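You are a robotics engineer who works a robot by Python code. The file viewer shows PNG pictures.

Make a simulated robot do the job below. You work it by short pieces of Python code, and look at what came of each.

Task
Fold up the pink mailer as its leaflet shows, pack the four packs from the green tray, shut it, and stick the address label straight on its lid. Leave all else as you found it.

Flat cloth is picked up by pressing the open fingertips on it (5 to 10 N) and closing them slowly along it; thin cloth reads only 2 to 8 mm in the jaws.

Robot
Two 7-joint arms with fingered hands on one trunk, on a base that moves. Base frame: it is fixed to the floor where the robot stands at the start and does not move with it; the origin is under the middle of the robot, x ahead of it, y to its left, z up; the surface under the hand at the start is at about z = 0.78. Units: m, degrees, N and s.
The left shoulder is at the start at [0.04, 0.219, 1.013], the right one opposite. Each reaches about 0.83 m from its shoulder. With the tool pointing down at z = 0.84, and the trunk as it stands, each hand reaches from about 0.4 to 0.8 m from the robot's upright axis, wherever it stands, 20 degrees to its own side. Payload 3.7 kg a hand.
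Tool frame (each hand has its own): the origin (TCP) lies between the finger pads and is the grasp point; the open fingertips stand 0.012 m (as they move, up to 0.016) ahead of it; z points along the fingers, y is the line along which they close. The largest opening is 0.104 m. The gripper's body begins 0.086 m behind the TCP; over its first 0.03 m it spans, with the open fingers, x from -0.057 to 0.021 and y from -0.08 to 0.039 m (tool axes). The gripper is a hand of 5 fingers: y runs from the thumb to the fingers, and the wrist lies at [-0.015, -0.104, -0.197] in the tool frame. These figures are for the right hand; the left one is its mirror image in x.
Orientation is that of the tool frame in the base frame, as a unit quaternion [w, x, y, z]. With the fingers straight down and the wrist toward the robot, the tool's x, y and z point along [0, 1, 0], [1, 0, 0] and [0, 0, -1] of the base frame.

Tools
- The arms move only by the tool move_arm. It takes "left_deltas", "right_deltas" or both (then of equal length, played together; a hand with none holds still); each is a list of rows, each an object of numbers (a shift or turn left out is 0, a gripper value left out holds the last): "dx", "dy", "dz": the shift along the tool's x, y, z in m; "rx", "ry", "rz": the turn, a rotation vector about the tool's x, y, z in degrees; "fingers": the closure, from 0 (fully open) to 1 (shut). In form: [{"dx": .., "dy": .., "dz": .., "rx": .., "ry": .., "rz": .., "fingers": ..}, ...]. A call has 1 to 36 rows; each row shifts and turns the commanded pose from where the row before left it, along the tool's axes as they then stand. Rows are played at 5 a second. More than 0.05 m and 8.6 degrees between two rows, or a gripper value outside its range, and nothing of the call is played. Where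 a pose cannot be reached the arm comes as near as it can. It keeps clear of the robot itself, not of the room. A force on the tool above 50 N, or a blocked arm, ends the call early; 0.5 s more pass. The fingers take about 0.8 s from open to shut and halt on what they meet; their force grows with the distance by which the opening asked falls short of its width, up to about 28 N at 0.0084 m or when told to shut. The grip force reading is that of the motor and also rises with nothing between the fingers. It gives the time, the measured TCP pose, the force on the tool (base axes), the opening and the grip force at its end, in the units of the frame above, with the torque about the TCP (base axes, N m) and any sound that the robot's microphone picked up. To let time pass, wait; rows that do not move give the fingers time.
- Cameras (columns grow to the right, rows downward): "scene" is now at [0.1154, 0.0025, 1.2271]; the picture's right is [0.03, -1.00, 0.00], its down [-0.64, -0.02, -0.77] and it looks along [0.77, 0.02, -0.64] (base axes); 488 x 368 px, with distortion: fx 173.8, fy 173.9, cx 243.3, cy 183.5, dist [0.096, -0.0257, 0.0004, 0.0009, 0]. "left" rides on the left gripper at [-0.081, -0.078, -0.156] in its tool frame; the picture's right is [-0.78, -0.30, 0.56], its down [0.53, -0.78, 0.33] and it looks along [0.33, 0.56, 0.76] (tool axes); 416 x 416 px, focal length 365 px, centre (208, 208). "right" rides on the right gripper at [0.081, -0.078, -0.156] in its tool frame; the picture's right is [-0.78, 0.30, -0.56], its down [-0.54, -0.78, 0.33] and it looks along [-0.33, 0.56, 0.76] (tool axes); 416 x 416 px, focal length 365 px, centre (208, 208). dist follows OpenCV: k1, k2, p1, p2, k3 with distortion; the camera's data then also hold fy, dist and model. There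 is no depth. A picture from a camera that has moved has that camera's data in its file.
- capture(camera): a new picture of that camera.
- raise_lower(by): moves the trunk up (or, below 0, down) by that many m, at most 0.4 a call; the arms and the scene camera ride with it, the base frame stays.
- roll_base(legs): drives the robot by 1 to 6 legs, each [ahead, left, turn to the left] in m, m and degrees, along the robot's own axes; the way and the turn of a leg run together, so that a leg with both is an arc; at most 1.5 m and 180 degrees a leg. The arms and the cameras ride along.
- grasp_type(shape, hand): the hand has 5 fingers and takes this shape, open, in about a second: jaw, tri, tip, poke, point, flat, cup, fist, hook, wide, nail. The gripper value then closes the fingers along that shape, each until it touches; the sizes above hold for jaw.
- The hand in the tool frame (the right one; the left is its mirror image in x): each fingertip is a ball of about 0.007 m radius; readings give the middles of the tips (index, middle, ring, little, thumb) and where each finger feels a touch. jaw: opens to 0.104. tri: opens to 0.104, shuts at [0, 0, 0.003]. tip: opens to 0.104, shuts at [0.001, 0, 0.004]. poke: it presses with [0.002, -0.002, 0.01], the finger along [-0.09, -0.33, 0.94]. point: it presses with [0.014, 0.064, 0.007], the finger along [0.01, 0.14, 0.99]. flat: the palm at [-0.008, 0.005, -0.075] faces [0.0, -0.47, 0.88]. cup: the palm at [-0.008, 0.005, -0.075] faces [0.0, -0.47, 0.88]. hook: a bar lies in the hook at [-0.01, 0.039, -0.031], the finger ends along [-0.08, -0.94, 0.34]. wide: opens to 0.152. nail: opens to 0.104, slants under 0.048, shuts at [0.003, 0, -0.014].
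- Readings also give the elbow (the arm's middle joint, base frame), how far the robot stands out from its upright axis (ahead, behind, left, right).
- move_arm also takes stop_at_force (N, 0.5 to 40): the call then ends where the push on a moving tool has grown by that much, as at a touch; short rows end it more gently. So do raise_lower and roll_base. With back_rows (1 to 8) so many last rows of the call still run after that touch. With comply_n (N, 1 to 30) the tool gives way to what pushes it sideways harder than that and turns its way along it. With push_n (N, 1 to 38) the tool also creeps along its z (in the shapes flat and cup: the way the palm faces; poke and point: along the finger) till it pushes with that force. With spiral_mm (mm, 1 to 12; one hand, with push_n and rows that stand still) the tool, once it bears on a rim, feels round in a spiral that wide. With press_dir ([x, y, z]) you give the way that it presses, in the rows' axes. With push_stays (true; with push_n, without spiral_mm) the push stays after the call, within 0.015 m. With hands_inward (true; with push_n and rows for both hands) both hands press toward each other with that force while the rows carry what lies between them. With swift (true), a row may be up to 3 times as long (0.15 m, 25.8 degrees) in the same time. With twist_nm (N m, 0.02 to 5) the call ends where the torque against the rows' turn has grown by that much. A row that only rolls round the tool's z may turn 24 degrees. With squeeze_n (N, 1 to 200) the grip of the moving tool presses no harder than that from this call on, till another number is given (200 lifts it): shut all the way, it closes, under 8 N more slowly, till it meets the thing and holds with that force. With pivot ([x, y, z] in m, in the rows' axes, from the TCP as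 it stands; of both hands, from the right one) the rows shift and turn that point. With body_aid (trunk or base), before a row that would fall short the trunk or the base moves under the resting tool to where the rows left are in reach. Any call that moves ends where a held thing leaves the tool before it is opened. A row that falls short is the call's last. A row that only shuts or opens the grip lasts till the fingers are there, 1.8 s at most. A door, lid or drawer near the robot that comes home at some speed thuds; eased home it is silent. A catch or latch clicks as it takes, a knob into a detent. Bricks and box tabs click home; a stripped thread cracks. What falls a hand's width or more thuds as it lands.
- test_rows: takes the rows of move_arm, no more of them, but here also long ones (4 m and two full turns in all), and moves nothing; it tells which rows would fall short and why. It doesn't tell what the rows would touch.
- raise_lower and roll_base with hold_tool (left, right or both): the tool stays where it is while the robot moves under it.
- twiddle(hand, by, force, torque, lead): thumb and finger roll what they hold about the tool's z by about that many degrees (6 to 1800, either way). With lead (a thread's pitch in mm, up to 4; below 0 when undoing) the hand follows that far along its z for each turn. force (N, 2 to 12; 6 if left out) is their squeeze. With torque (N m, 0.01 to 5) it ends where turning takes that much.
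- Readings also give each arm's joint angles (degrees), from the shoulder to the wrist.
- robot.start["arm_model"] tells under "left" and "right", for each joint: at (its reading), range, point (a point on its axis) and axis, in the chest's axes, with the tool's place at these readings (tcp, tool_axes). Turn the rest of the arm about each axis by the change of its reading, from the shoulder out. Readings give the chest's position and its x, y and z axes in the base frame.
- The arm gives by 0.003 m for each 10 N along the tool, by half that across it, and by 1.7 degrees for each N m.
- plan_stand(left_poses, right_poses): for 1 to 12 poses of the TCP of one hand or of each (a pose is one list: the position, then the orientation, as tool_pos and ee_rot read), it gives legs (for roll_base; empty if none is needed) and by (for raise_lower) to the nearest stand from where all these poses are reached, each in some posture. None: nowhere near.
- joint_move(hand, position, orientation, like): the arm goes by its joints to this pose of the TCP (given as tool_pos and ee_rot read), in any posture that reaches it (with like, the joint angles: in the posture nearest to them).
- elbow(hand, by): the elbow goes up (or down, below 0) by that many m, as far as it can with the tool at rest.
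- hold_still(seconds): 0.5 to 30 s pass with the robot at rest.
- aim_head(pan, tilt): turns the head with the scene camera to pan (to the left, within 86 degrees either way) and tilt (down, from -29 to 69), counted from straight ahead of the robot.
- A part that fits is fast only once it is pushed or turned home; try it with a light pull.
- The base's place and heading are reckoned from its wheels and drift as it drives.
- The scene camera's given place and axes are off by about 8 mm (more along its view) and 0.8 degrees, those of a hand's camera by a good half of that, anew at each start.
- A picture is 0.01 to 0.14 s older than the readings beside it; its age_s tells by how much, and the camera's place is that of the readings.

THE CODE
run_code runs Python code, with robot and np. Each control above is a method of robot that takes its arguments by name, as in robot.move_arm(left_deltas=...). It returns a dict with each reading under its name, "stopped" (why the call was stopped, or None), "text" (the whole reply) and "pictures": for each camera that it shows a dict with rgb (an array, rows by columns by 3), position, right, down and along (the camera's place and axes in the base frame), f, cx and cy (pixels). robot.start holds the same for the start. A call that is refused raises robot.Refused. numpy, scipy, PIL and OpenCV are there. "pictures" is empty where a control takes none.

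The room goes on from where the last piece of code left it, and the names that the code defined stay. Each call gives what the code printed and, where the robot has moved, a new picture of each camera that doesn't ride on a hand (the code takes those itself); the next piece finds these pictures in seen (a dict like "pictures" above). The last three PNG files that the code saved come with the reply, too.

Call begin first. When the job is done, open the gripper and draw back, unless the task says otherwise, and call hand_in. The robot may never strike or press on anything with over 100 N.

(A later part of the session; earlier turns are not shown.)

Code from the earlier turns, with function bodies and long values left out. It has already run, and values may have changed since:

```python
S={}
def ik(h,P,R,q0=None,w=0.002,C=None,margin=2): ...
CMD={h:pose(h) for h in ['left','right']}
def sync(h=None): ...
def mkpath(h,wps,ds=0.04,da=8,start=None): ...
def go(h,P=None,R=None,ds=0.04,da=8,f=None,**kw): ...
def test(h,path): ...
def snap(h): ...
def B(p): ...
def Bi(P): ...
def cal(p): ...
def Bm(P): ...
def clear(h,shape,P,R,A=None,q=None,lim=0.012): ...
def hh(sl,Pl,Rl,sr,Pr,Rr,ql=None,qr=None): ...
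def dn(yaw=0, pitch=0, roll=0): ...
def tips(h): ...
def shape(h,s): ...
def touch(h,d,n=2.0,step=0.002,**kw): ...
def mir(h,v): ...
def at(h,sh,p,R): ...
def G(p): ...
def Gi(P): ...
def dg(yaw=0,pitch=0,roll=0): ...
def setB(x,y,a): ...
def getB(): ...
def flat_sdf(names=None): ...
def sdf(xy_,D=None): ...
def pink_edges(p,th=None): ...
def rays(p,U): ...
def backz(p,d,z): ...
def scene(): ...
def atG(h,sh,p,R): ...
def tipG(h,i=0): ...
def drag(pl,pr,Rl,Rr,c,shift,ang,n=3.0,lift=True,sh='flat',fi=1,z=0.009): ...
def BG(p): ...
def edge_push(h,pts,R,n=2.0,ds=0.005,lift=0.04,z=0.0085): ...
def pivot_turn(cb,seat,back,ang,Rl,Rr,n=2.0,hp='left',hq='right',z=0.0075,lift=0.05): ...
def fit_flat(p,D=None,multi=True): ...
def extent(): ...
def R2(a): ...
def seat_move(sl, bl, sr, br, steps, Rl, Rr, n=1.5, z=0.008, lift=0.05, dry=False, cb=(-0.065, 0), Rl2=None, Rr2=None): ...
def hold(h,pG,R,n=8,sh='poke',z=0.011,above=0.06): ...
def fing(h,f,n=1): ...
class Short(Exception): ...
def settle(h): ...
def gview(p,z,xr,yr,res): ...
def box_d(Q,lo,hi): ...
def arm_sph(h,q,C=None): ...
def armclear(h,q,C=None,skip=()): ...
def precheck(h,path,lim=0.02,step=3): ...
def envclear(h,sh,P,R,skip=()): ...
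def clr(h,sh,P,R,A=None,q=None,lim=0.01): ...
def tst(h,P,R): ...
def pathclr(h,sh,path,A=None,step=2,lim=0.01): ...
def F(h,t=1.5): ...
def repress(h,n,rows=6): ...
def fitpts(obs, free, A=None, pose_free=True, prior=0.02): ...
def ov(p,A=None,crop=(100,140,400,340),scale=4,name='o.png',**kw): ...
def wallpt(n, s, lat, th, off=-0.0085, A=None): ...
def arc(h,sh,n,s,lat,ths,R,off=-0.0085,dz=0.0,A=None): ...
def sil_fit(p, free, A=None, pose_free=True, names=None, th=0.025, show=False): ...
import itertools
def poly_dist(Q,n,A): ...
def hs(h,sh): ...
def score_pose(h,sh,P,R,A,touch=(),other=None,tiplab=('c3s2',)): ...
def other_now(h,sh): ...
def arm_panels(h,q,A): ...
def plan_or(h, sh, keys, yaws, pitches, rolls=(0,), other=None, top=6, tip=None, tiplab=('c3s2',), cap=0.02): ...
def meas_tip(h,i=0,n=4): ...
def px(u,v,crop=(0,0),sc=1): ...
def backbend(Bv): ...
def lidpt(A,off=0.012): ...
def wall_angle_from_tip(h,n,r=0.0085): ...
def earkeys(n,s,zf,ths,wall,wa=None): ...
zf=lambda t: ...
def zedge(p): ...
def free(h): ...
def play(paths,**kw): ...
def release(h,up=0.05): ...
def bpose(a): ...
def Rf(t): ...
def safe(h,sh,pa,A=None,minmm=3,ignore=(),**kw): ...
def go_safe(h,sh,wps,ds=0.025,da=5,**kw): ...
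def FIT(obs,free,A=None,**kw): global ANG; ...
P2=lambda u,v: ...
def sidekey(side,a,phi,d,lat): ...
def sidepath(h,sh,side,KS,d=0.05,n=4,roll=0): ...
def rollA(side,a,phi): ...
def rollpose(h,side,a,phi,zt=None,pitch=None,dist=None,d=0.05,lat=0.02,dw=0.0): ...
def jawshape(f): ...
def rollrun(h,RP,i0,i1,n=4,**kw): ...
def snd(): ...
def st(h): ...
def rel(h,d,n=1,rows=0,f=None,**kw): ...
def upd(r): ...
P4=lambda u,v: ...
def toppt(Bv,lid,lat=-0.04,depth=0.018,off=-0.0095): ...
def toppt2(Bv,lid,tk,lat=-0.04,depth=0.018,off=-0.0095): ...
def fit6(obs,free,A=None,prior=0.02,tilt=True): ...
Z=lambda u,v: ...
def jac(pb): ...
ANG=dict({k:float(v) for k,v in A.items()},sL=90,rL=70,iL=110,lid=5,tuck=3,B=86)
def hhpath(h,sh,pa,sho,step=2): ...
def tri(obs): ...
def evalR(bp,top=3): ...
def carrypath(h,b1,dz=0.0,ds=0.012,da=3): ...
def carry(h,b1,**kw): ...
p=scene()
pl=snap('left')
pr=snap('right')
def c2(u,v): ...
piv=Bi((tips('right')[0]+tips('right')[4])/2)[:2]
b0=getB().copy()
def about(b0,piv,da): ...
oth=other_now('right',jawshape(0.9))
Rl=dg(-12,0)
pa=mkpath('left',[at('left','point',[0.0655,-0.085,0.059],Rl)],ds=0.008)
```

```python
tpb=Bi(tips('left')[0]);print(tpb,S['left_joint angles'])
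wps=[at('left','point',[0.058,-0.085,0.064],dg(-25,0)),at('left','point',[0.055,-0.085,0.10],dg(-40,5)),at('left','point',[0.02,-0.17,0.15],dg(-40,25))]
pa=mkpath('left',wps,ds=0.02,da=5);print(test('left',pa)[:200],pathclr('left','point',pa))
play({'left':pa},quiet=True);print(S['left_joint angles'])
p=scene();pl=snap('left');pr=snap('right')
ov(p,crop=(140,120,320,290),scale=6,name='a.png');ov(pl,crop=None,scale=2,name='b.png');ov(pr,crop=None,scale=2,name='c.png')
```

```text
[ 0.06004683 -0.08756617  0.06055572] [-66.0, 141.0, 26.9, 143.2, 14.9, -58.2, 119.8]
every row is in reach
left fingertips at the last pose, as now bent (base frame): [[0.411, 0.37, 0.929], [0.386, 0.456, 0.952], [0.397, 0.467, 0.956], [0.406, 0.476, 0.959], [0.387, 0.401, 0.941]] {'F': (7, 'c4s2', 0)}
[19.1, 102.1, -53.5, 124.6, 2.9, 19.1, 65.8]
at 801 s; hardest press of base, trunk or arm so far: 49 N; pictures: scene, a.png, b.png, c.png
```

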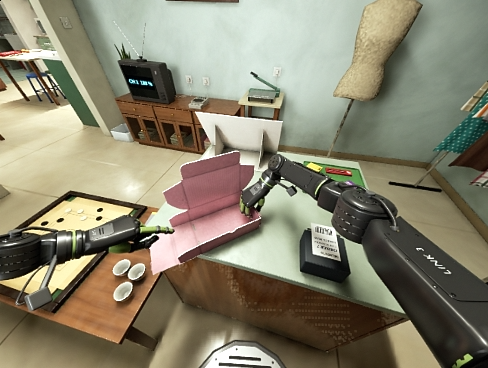

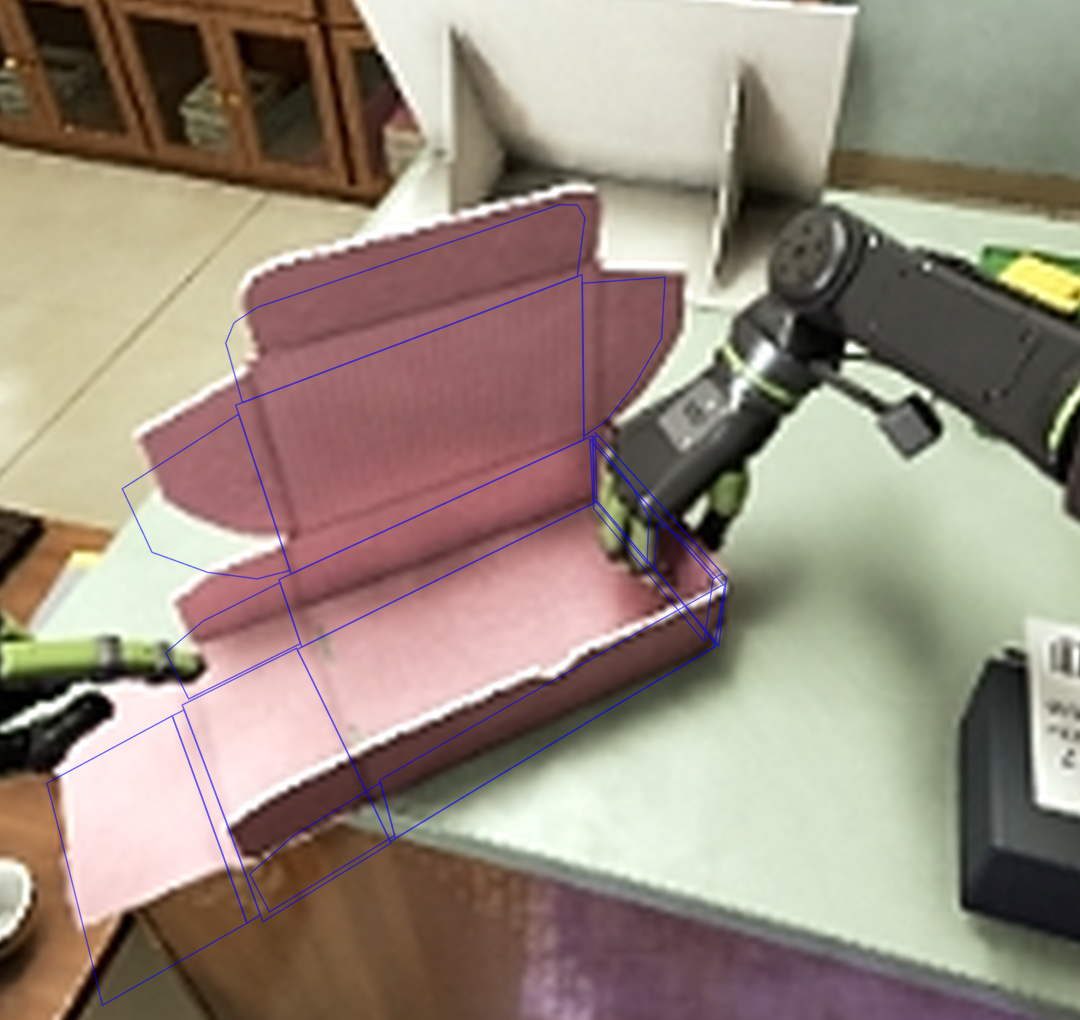

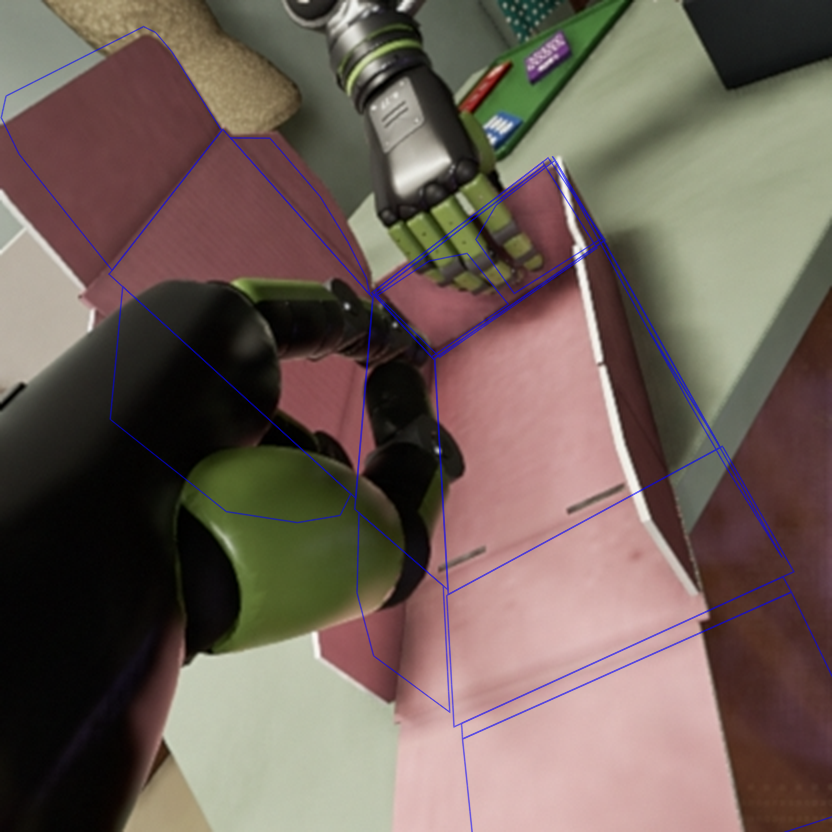

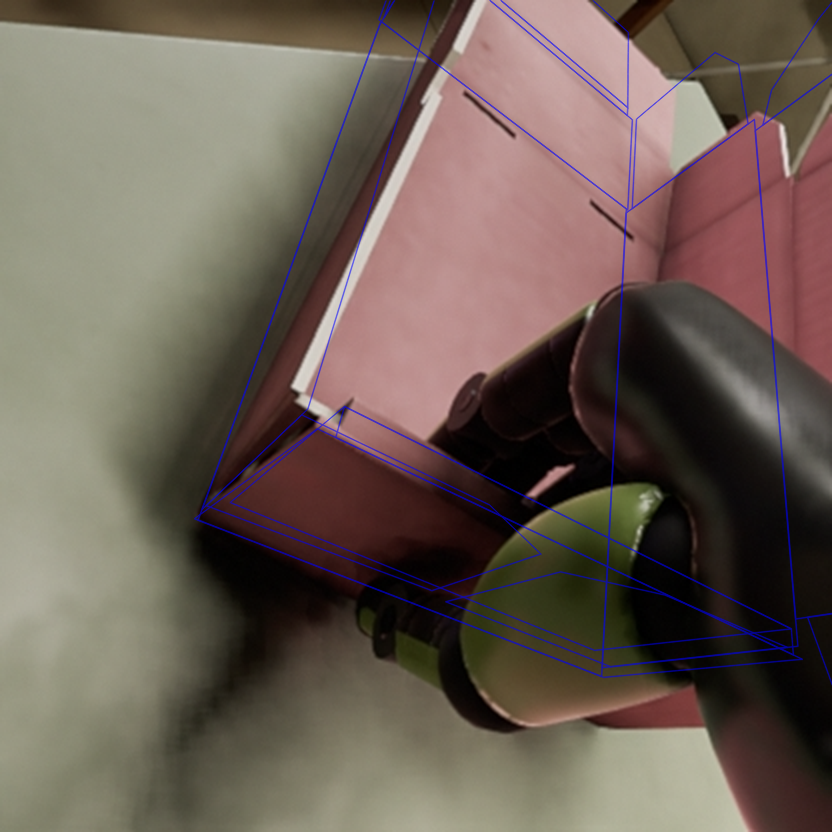

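```python
cr=cal(pr);cp=cal(p);cl=cal(pl)
obs=[(cr,'floor',(0.075,0.116),P2(203,510)),(cr,'F',(0.1455,0.112),P2(298,391)),(cr,'iR',(-0.068,-0.263),P2(675,84)),(cr,'floor',(0.036,-0.109),P2(490,114)),(cr,'floor',(-0.036,-0.109),P2(612,220)),(cr,'eBR',(-0.128,-0.182),P2(757,113)),
(cl,'floor',(0.036,-0.109),P2(595,499)),(cl,'floor',(-0.036,-0.109),P2(462,559)),(cl,'eBR',(-0.128,-0.182),P2(316,657)),(cl,'eBR',(-0.078,-0.182),P2(390,703)),(cl,'eFR',(0.128,-0.182),P2(695,594)),(cl,'F',(0.1455,0.112),P2(558,158)),(cl,'tuck',(-0.35,0.095),P2(150,33)),(cl,'tuck',(-0.2895,-0.101),P2(84,293)),
(cp,'iR',(0.068,-0.263),c2(82,925)),(cp,'wL',(-0.262,0.167),c2(685,273)),(cp,'wR',(-0.262,-0.167),c2(138,434)),(cp,'eFR',(0.128,-0.182),c2(228,828))]
FIT(obs,['F','B','lid','tuck'])
ov(p,crop=(140,120,320,290),scale=6,name='a.png');ov(pl,crop=None,scale=2,name='b.png');ov(pr,crop=None,scale=2,name='c.png')
```

```text
pose [-0.1769, 0.045, 221.7996] {'F': np.float64(83.1), 'B': np.float64(89.6), 'lid': np.float64(1.5), 'tuck': np.float64(8.8)} res [ 2.1  2.1  2.1  4.2  3.3  1.3  3.6  2.2  0.2  2.8 45.7  1.4  2.3  0.4
  1.4  0.4  1.8  0.7]
at 801 s; hardest press of base, trunk or arm so far: 49 N; pictures: a.png, b.png, c.png
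```

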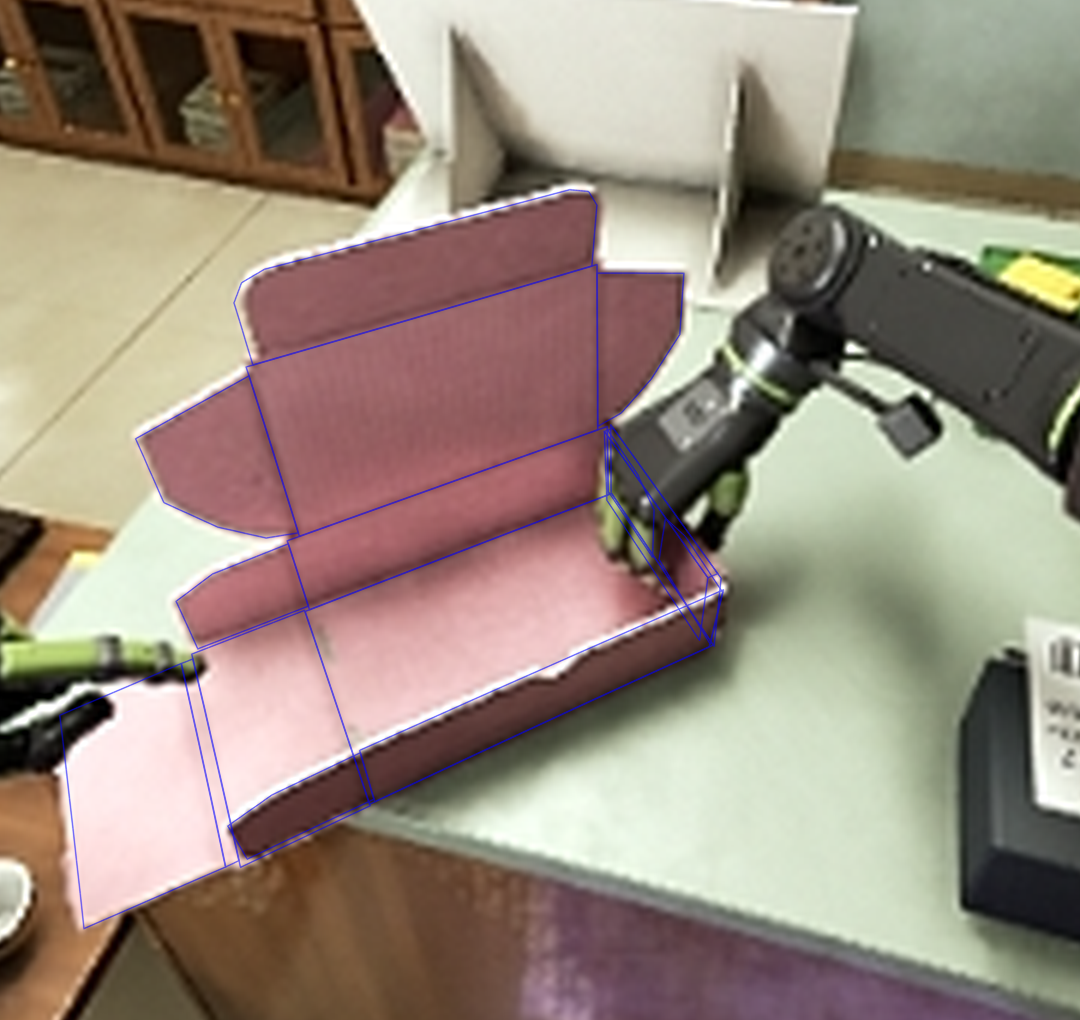

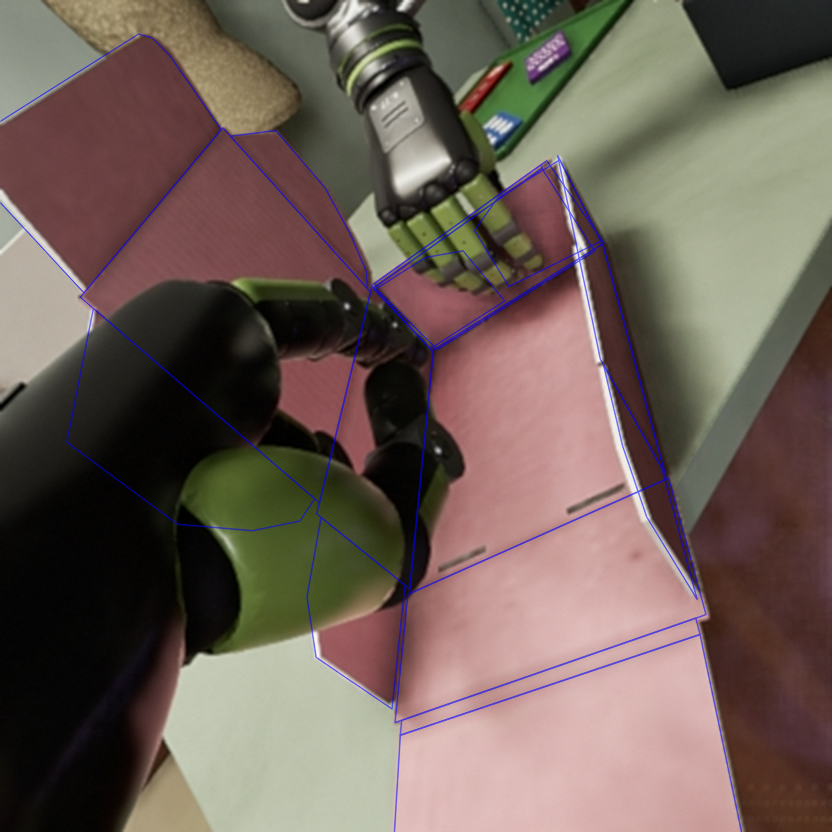

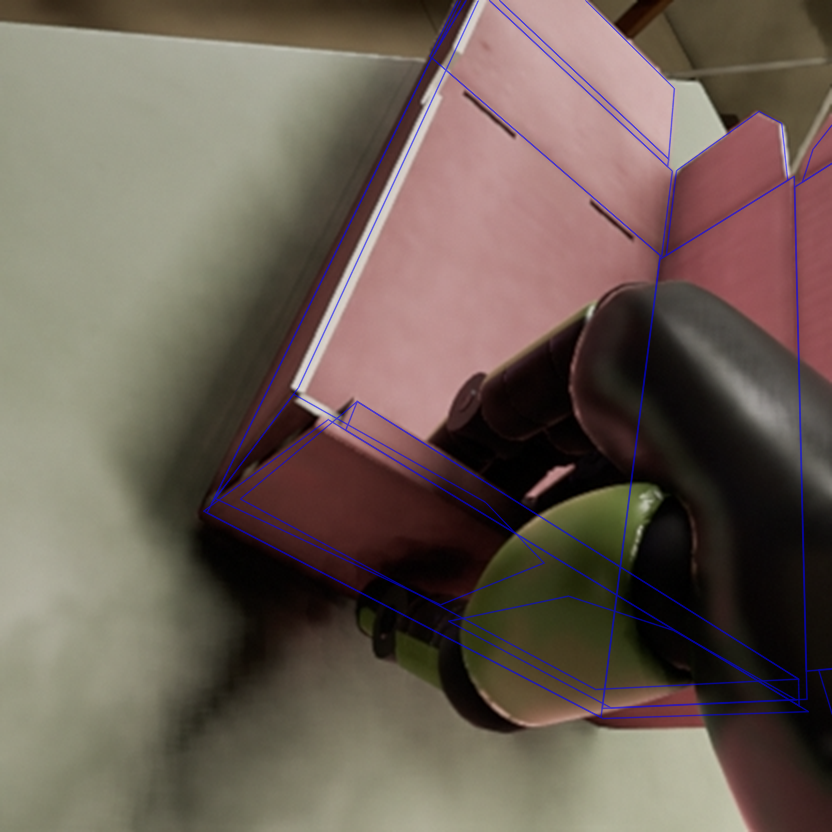

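```python
upd(robot.move_arm(right_deltas=[{'fingers':0.85},{'fingers':0.72},{'fingers':0.72}],squeeze_n=14));sync('right')
go('right',CMD['right'][0]+[0,0,0.085],None,ds=0.02,quiet=True)
js=jawshape(0.72)
go_safe('right',js,[(B([0.05,0.09,0.14]),dg(90,0)),(B([0.04,0.04,0.14]),dg(60,5))])
shape('right','poke');sync('right')
keys=[(np.array([0.0,0.02,0.01]),ANG,('floor',))]
o=plan_or('right','poke',keys,[30,45,60,75,90],[0,8,16],top=6)
```

```text
(90, 16, 0) clear 18 floor c3s1 0 arm (0.066, 'disp') 0.056 sL [60.0, 15.0, -78.0, 67.0, 98.0, -38.0, -47.0]
(30, 8, 0) clear 17 floor c3s1 0 arm (0.087, 'table') 0.080 F [74.0, 8.0, -104.0, 86.0, 27.0, -60.0, 84.0]
(45, 8, 0) clear 17 floor c3s1 0 arm (0.087, 'table') 0.080 F [73.0, 12.0, -103.0, 86.0, 31.0, -46.0, 68.0]
(60, 8, 0) clear 17 floor c3s1 0 arm (0.087, 'table') 0.076 F [76.0, 14.0, -106.0, 82.0, 45.0, -31.0, 47.0]
(75, 8, 0) clear 17 floor c3s1 0 arm (0.087, 'table') 0.072 F [77.0, 13.0, -107.0, 76.0, 79.0, -23.0, 4.0]
(30, 0, 0) clear 15 floor c3s1 0 arm (0.089, 'table') 0.089 F [79.0, 5.0, -107.0, 80.0, 43.0, -57.0, 78.0]
at 809 s; hardest press of base, trunk or arm so far: 49 N; pictures: scene
```

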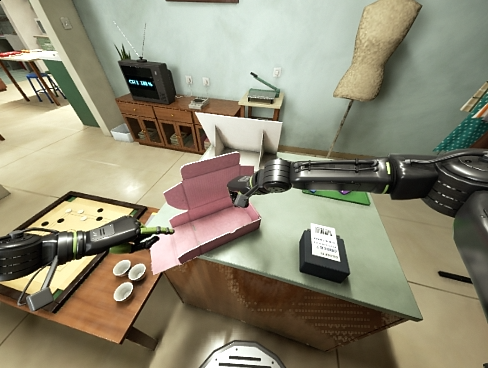

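```python
Rh=dg(75,8)
go_safe('right','poke',[at('right','poke',[0.0,0.02,0.12],Rh)])
print(pathclr('right','poke',mkpath('right',[at('right','poke',[0.0,0.02,0.012],Rh)],ds=0.02)))
hold('right',BG([0.0,0.02]),Rh,n=14)
oth=other_now('right','poke')
def best_seq(h,sh,keys,yaws,pitches,other=None,lam=0.00012,q0=None,cap=0.008,show=True):
    opts=list(itertools.product(yaws,pitches));C=np.zeros((len(keys),len(opts)));info={}
    for i,(p_,A_,tc) in enumerate(keys):
        for j,(yw,pt) in enumerate(opts):
            c=score_pose(h,sh,*at(h,sh,p_,dg(yw,pt)),A_,tc,other);C[i,j]=max(0,cap-c[0])**2/cap*2;info[i,j]=c
    O=np.array(opts,float);T=lam*np.linalg.norm(O[:,None]-O[None],axis=2)**2/15
    D=C[0].copy();bk=[]
    for i in range(1,len(keys)):
        M=D[:,None]+T;bk.append(M.argmin(0));D=M.min(0)+C[i]
    j=D.argmin();seq=[j]
    for b_ in bk[::-1]: j=b_[j];seq.append(j)
    seq=seq[::-1];q=np.array(S[h+'_joint angles'] if q0 is None else q0,float);out=[]
    for i,j in enumerate(seq):
        P,R=at(h,sh,keys[i][0],dg(*opts[j]));q,e1,e2=ik(h,P,R,q0=q,w=0.02,margin=1);c=info[i,j];out.append((P,R))
        if show: print(i,opts[j],'clr %.0f'%(c[0]*1000),c[1],c[2],'ik %.3f'%e1,armclear(h,q),q.round().tolist())
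    return out,[opts[j] for j in seq]
ths=[0,20,40,60,80,100,116]
ksF=earkeys('eFR',0.052,zf,ths,'F')
wF,oF=best_seq('left','point',ksF,range(-45,31,15),[25,35,45,55],oth)
ksB=[(p_,dict(A_,eFR=80),tc) for p_,A_,tc in earkeys('eBR',0.056,zf,ths,'B')]
wB,oB=best_seq('left','point',ksB,range(-70,-9,15),[25,35,45,55],oth)
```

```text
{'table': (4, 'c3s2', 5), 'floor': (1, 'c3s2', 5)}
hold right [-0.1637  0.0306  0.0107] [-0.2, -1.7, 15.2] None
0 (0, 45) clr 6 eFR c3s1 ik 0.000 (0.135, 'table') [-8.0, 65.0, -67.0, 118.0, -86.0, -60.0, 126.0]
1 (0, 45) clr 8 eFR c3s1 ik 0.000 (0.124, 'table') [-6.0, 66.0, -65.0, 118.0, -84.0, -58.0, 127.0]
2 (0, 45) clr 8 iR c0s1 ik 0.000 (0.111, 'table') [-4.0, 66.0, -64.0, 118.0, -82.0, -56.0, 127.0]
3 (0, 45) clr 7 iR c0s1 ik 0.000 (0.098, 'table') [-2.0, 65.0, -63.0, 118.0, -79.0, -54.0, 125.0]
4 (0, 45) clr 8 eFR c3s1 ik 0.000 (0.086, 'table') [0.0, 64.0, -63.0, 118.0, -75.0, -52.0, 122.0]
5 (0, 45) clr 7 eFR c3s1 ik 0.000 (0.078, 'table') [2.0, 61.0, -62.0, 118.0, -72.0, -51.0, 118.0]
6 (0, 45) clr 6 eFR c3s1 ik 0.000 (0.074, 'table') [3.0, 59.0, -62.0, 118.0, -70.0, -51.0, 114.0]
0 (-70, 35) clr 4 eBR c3s1 ik 0.007 (0.045, 'table') [56.0, 35.0, -71.0, 8.0, -29.0, 98.0, 56.0]
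1 (-70, 35) clr 6 eBR c3s1 ik 0.000 (0.043, 'table') [53.0, 40.0, -70.0, 18.0, -28.0, 96.0, 58.0]
2 (-70, 35) clr 7 eBR c3s1 ik 0.000 (0.047, 'table') [49.0, 48.0, -69.0, 38.0, -26.0, 86.0, 62.0]
3 (-70, 35) clr 7 eBR c3s1 ik 0.000 (0.05, 'table') [47.0, 51.0, -69.0, 47.0, -25.0, 80.0, 64.0]
4 (-70, 35) clr 7 eBR c3s1 ik 0.000 (0.053, 'table') [46.0, 52.0, -69.0, 53.0, -25.0, 75.0, 66.0]
5 (-70, 45) clr 9 eBR c3s1 ik 0.000 (0.018, 'table') [44.0, 44.0, -66.0, 41.0, -20.0, 84.0, 60.0]
6 (-70, 45) clr 7 B c1s0 ik 0.000 (0.017, 'table') [45.0, 42.0, -66.0, 40.0, -20.0, 83.0, 61.0]
at 814 s; hardest press of base, trunk or arm so far: 49 N; pictures: scene
```

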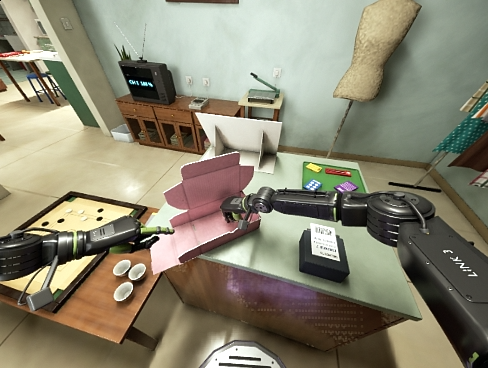

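```python
Re=dg(0,45)
def earpt(n,s,th,off=-0.0085):
    sg=1 if n[1]=='F' else -1
    return wallpt(n,s,sg*(0.074+zf(max(th,0))),th,off)
p0=earpt('eFR',0.052,0,-0.02)
go_safe('left','point',[at('left','point',[0.06,-0.22,0.13],dg(-25,35)),at('left','point',p0+[0.01,-0.01,0.075],Re),at('left','point',p0,Re)])
print(S['left_joint angles'],S['left_elbow'])
for seg in ([0,8,16,24,32,40],[48,56,64,72,80],[88,95,102,109,116]):
    if seg[0]>0: ANG['F']=87
    pa=[at('left','point',earpt('eFR',0.052,t),Re) for t in seg]
    pa=mkpath('left',pa,ds=0.006)
    play({'left':pa},quiet=True);st('left');print('  R',S['right_ft_force'])
p=scene();pr=snap('right');pl=snap('left');A_=dict(ANG,eFR=116)
ov(p,A_,crop=(140,120,320,290),scale=6,name='a.png');ov(pl,A_,crop=None,scale=2,name='b.png');ov(pr,A_,crop=None,scale=2,name='c.png')
```

```text
[35.2, 62.4, -121.3, 117.9, 103.2, 82.7, -51.3] [0.1931, 0.6591, 1.0205]
[ 0.0747 -0.1962 -0.0147] gap 0.0001 grip 0.1 F [ 0.7 -1.1 -0.2] []
  R [-0.2, -1.6, 14.0]
[ 0.0506 -0.1682 -0.0073] gap 0.0962 grip 0.1 F [ 1.1 -0.4  0.2] []
  R [0.2, 0.0, 15.6]
[ 0.0493 -0.1355 -0.0037] gap 0.0 grip 0.1 F [-0.   0.2  0. ] []
  R [2.4, 1.2, 14.0]
at 828 s; hardest press of base, trunk or arm so far: 49 N; pictures: scene, a.png, b.png, c.png
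```

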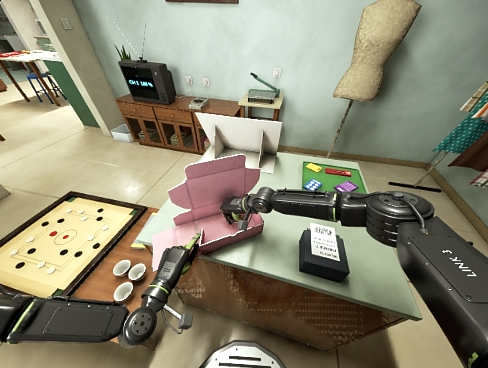

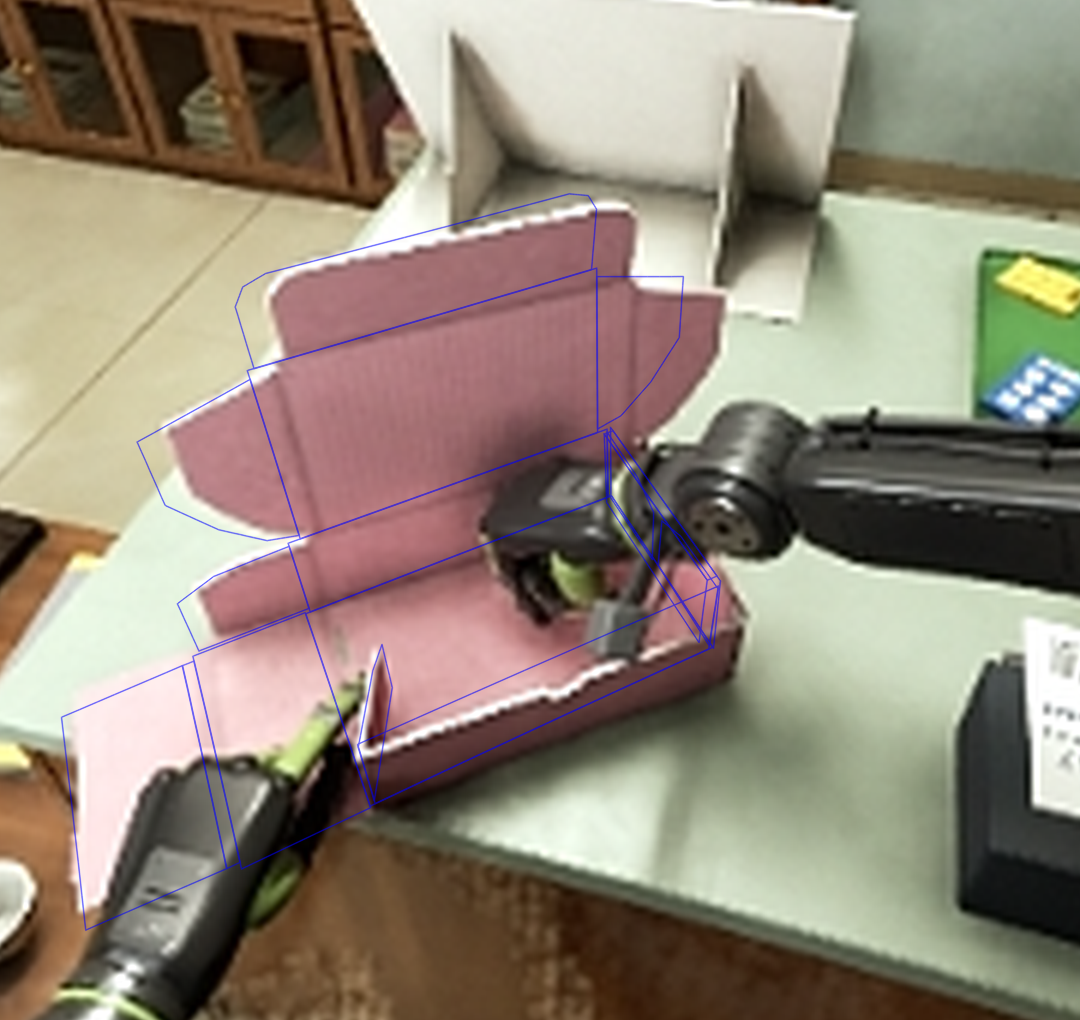

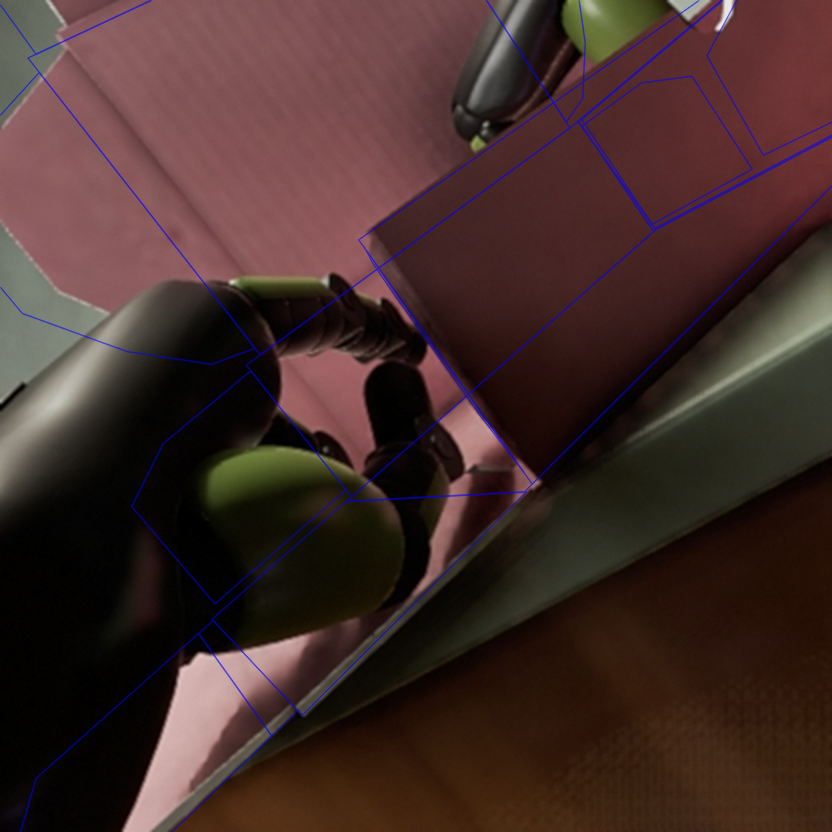

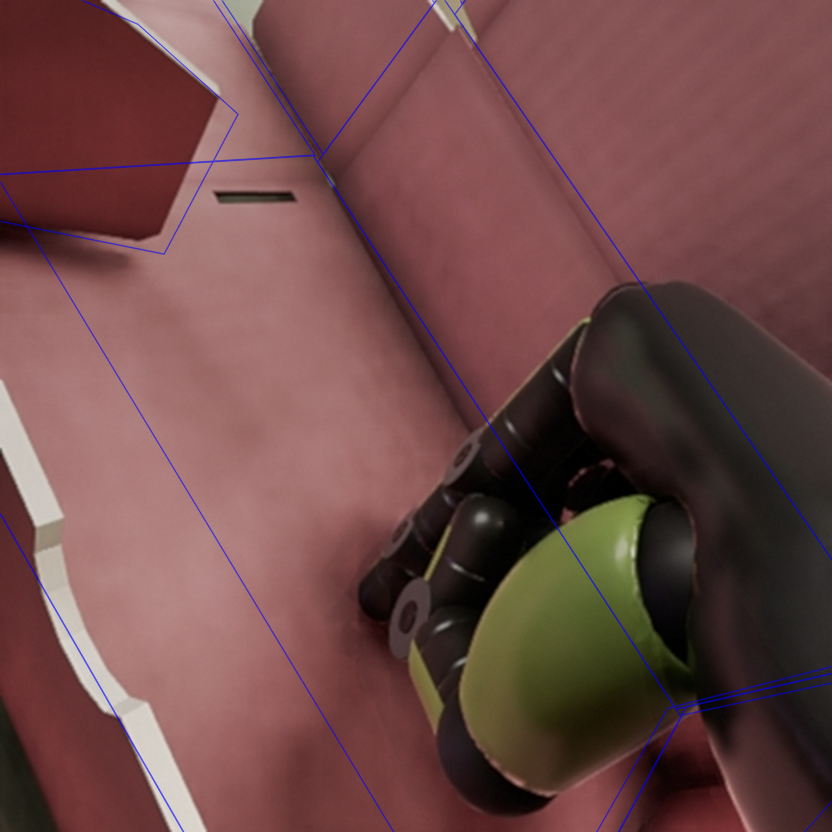

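```python
cr=cal(pr);cp=cal(p);cl=cal(pl)
obs=[(cr,'eFR',(0.128,-0.182),P2(219,92)),(cr,'eFR',(0.078,-0.182),P2(156,243)),(cr,'floor',(-0.036,-0.109),P2(255,197)),(cr,'B',(-0.1455,-0.112),P2(456,24)),
(cl,'F',(0.1455,-0.112),P2(372,235)),(cl,'floor',(0.075,-0.115),P2(538,486)),(cl,'tuck',(-0.2895,-0.101),P2(58,36)),
(cp,'iR',(0.068,-0.263),c2(85,918)),(cp,'wL',(-0.262,0.167),c2(725,294)),(cp,'wR',(-0.262,-0.167),c2(165,430)),(cp,'eBR',(-0.128,-0.182),c2(197,592)),(cp,'floor',(0.075,0.116),c2(730,680)),(cp,'F',(0.1455,0.112),c2(741,621))]
FIT(obs,['F','B','lid','eFR'],dict(ANG,eFR=116))
ov(p,crop=(140,120,320,290),scale=6,name='a.png');ov(pr,crop=None,scale=2,name='c.png')
print(Bi(tips('right')[0]),Bi(tips('left')[0]))
```

```text
pose [-0.182, 0.0324, 217.3595] {'F': np.float64(83.3), 'B': np.float64(89.5), 'lid': np.float64(1.4), 'eFR': np.float64(110.1)} res [0.9 0.8 5.7 0.7 3.4 2.6 2.  1.7 2.5 1.6 0.7 2.3 1. ]
[-0.00341022  0.01647911  0.01014094] [ 0.02201482 -0.1023797   0.04250957]
at 828 s; hardest press of base, trunk or arm so far: 49 N; pictures: a.png, c.png
```

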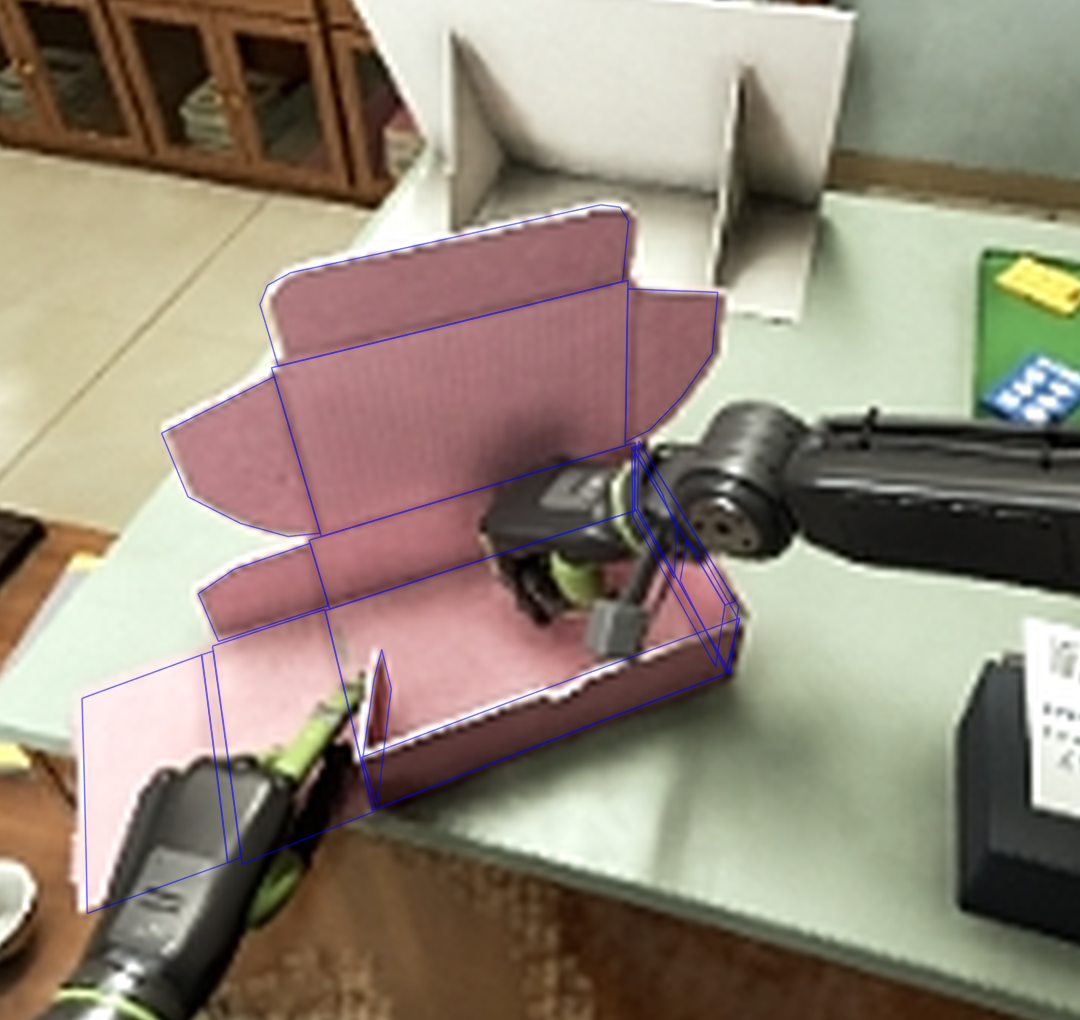

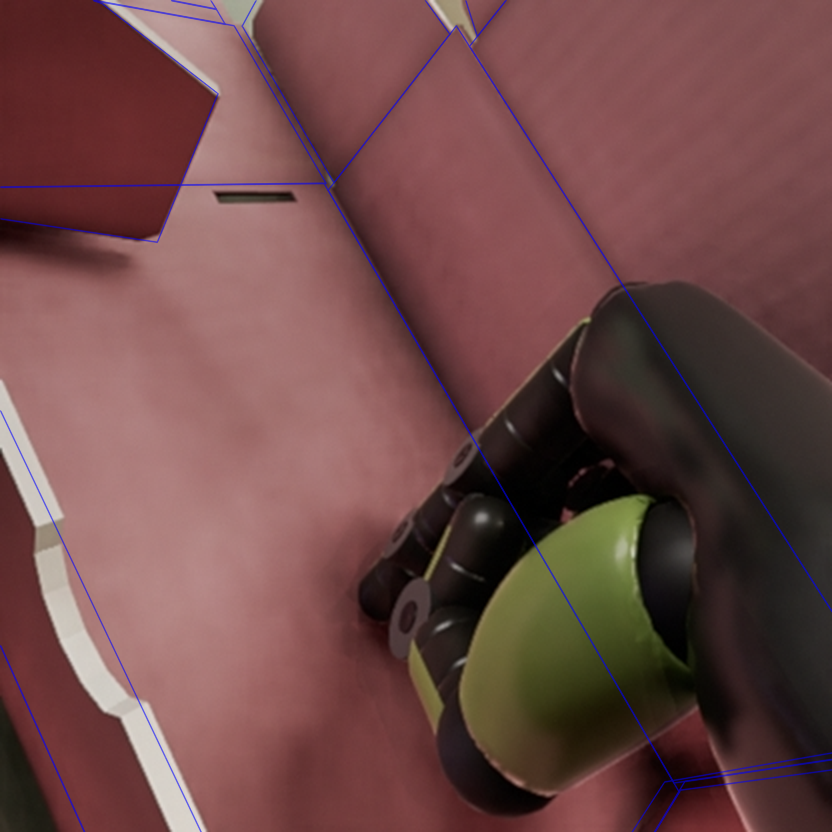

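```python
play({'left':mkpath('left',[at('left','point',earpt('eFR',0.052,t),Re) for t in (113,117,121)],ds=0.006)+[at('left','point',earpt('eFR',0.052,121),Re)]*2},quiet=True);st('left')
play({'left':mkpath('left',[at('left','point',earpt('eFR',0.052,t)+[0,0,dz],Re) for t,dz in ((100,0),(80,0.005),(62,0.012))],ds=0.012)},quiet=True)
ANG['eFR']=83
go_safe('left','point',[at('left','point',[0.03,-0.175,0.08],dg(-10,42)),at('left','point',[-0.03,-0.22,0.09],dg(-35,38))])
p=scene();pr=snap('right');pl=snap('left')
ov(p,crop=(140,120,320,290),scale=6,name='a.png');ov(pl,crop=None,scale=2,name='b.png');ov(pr,crop=None,scale=2,name='c.png')
print(S['left_joint angles'])
```

```text
[ 0.059  -0.1308  0.0031] gap 0.0 grip 0.2 F [-1.2 -1.8 -0.1] []
[64.5, 86.3, -110.0, 95.4, 28.1, 41.2, 36.2]
at 835 s; hardest press of base, trunk or arm so far: 49 N; pictures: scene, a.png, b.png, c.png
```

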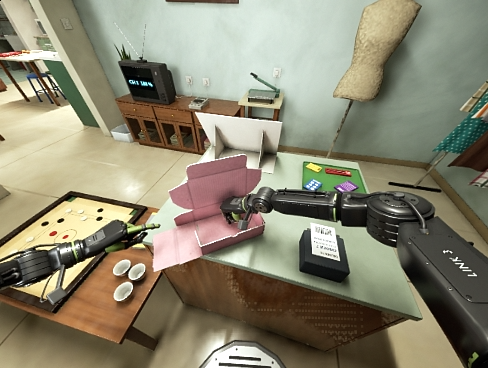

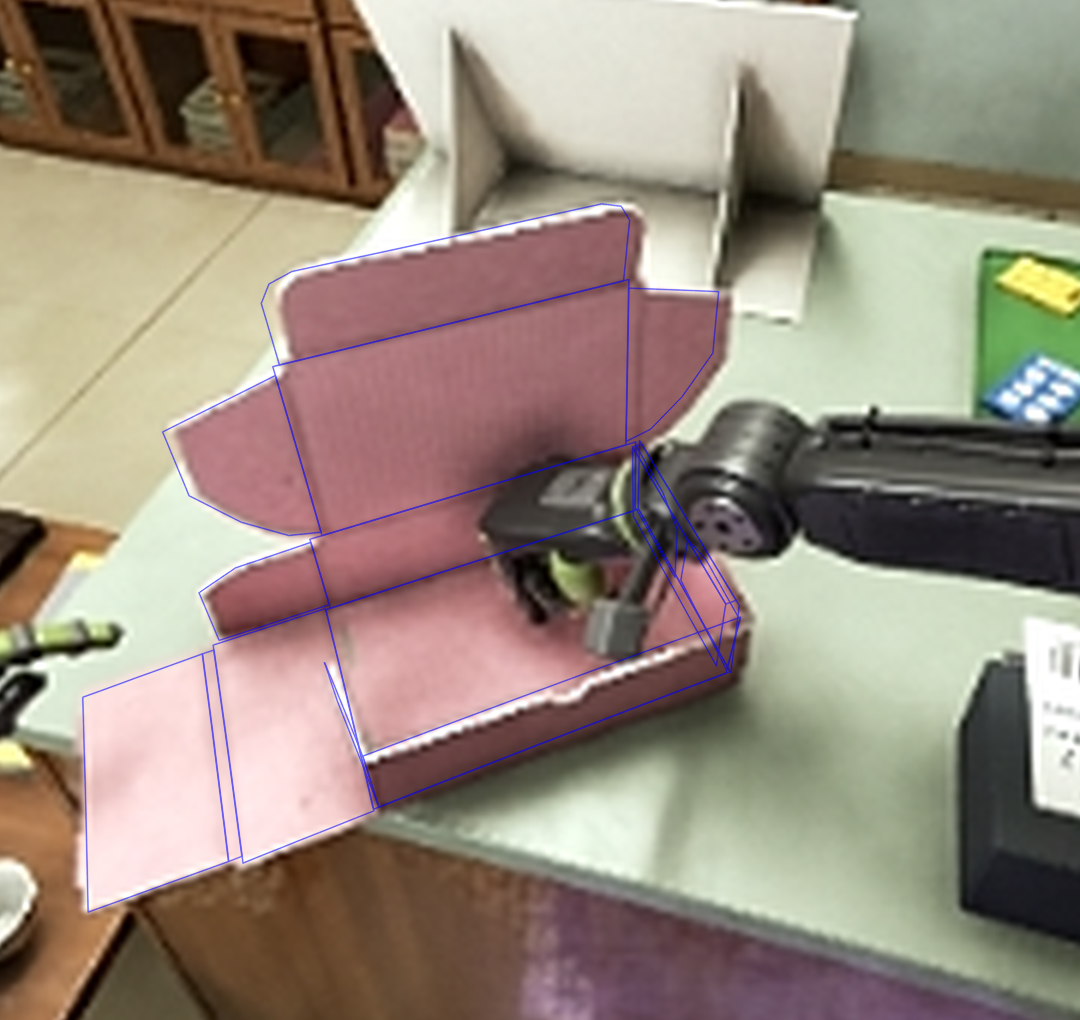

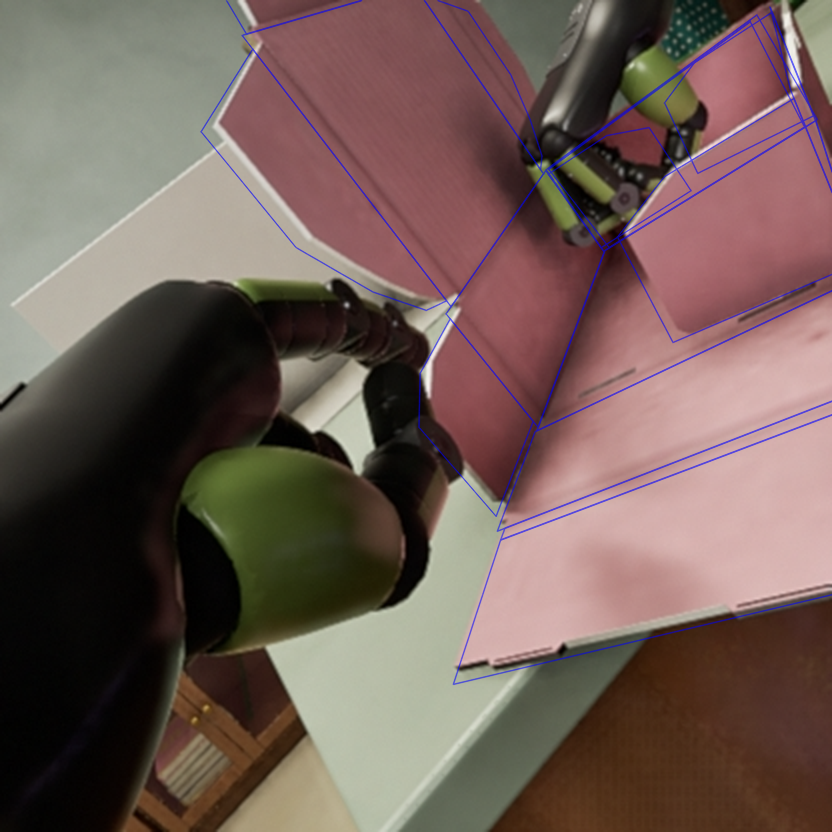

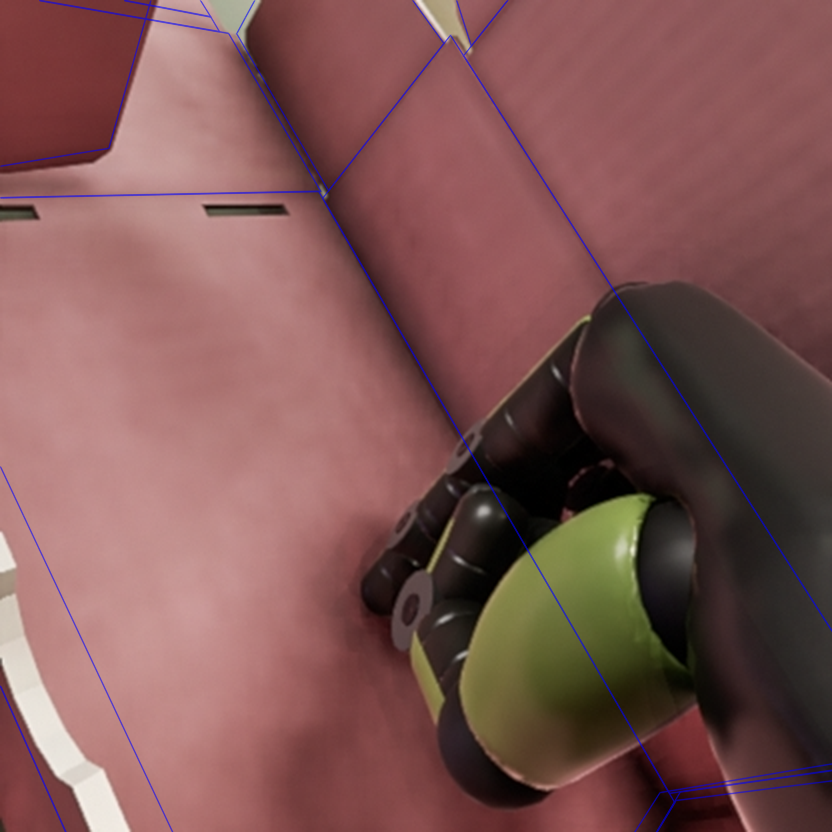

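```python
cr=cal(pr);cp=cal(p);cl=cal(pl)
obs=[(cr,'eFR',(0.078,-0.182),P2(107,160)),(cr,'floor',(-0.036,-0.109),P2(246,210)),(cr,'B',(-0.1455,-0.112),P2(450,38)),
(cl,'iR',(-0.068,-0.263),P2(458,667)),(cl,'wR',(-0.262,-0.167),P2(216,124)),(cl,'eFR',(0.128,-0.182),P2(626,232)),(cl,'floor',(-0.036,-0.109),P2(607,383)),(cl,'B',(-0.1455,-0.112),P2(460,310)),(cl,'F',(0.1455,-0.112),P2(798,92)),
(cp,'iR',(0.068,-0.263),c2(85,908)),(cp,'wL',(-0.262,0.167),c2(730,294)),(cp,'wR',(-0.262,-0.167),c2(170,430)),(cp,'floor',(0.075,0.116),c2(738,682)),(cp,'F',(0.1455,0.112),c2(752,627))]
FIT(obs,['F','B','lid','eFR'])
oth=other_now('right','poke')
ksB=earkeys('eBR',0.056,zf,ths,'B')
wB,oB=best_seq('left','point',ksB,range(-65,-19,10),[28,34,40],oth)
wB,oB=best_seq('left','point',ksB,range(-55,-19,10),[28,34,40],oth)
```

```text
pose [-0.1839, 0.0274, 216.2519] {'F': np.float64(83.5), 'B': np.float64(90.8), 'lid': np.float64(-0.1), 'eFR': np.float64(83.9)} res [0.1 6.1 3.3 3.5 2.5 1.7 2.5 3.5 3.8 2.2 1.4 1.1 0.6 1.6]
0 (-65, 34) clr 4 eBR c3s1 ik 0.000 (0.042, 'table') [63.0, 41.0, -118.0, 25.0, 15.0, 86.0, 53.0]
1 (-65, 34) clr 5 eBR c3s1 ik 0.000 (0.045, 'table') [67.0, 48.0, -119.0, 40.0, 14.0, 78.0, 50.0]
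2 (-65, 40) clr 7 table c0s1 ik 0.000 (0.036, 'table') [63.0, 49.0, -117.0, 42.0, 17.0, 80.0, 47.0]
3 (-65, 40) clr 7 iR c0s1 ik 0.000 (0.036, 'table') [65.0, 51.0, -117.0, 51.0, 17.0, 74.0, 46.0]
4 (-65, 40) clr 9 eBR c3s1 ik 0.000 (0.031, 'table') [66.0, 52.0, -117.0, 57.0, 16.0, 70.0, 45.0]
5 (-65, 40) clr 8 eBR c3s1 ik 0.000 (0.031, 'table') [67.0, 52.0, -117.0, 60.0, 17.0, 67.0, 46.0]
6 (-65, 40) clr 7 eBR c3s1 ik 0.000 (0.033, 'table') [68.0, 50.0, -117.0, 60.0, 17.0, 65.0, 46.0]
0 (-55, 34) clr 3 eBR c3s1 ik 0.000 (0.042, 'table') [66.0, 54.0, -116.0, 50.0, 17.0, 67.0, 50.0]
1 (-55, 34) clr 5 eBR c3s1 ik 0.000 (0.045, 'table') [67.0, 58.0, -116.0, 58.0, 16.0, 62.0, 48.0]
2 (-55, 34) clr 6 eBR c3s1 ik 0.000 (0.048, 'table') [68.0, 61.0, -117.0, 66.0, 16.0, 58.0, 47.0]
3 (-55, 40) clr 7 iR c0s1 ik 0.000 (0.038, 'table') [63.0, 60.0, -113.0, 66.0, 21.0, 60.0, 42.0]
4 (-55, 40) clr 9 eBR c3s1 ik 0.000 (0.035, 'table') [64.0, 60.0, -113.0, 71.0, 21.0, 56.0, 41.0]
5 (-55, 40) clr 8 eBR c3s1 ik 0.000 (0.034, 'table') [64.0, 59.0, -113.0, 73.0, 21.0, 53.0, 41.0]
6 (-55, 40) clr 8 eBR c3s1 ik 0.000 (0.034, 'table') [65.0, 58.0, -112.0, 73.0, 22.0, 51.0, 41.0]
at 835 s; hardest press of base, trunk or arm so far: 49 N; pictures: none, as the robot has not moved
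```

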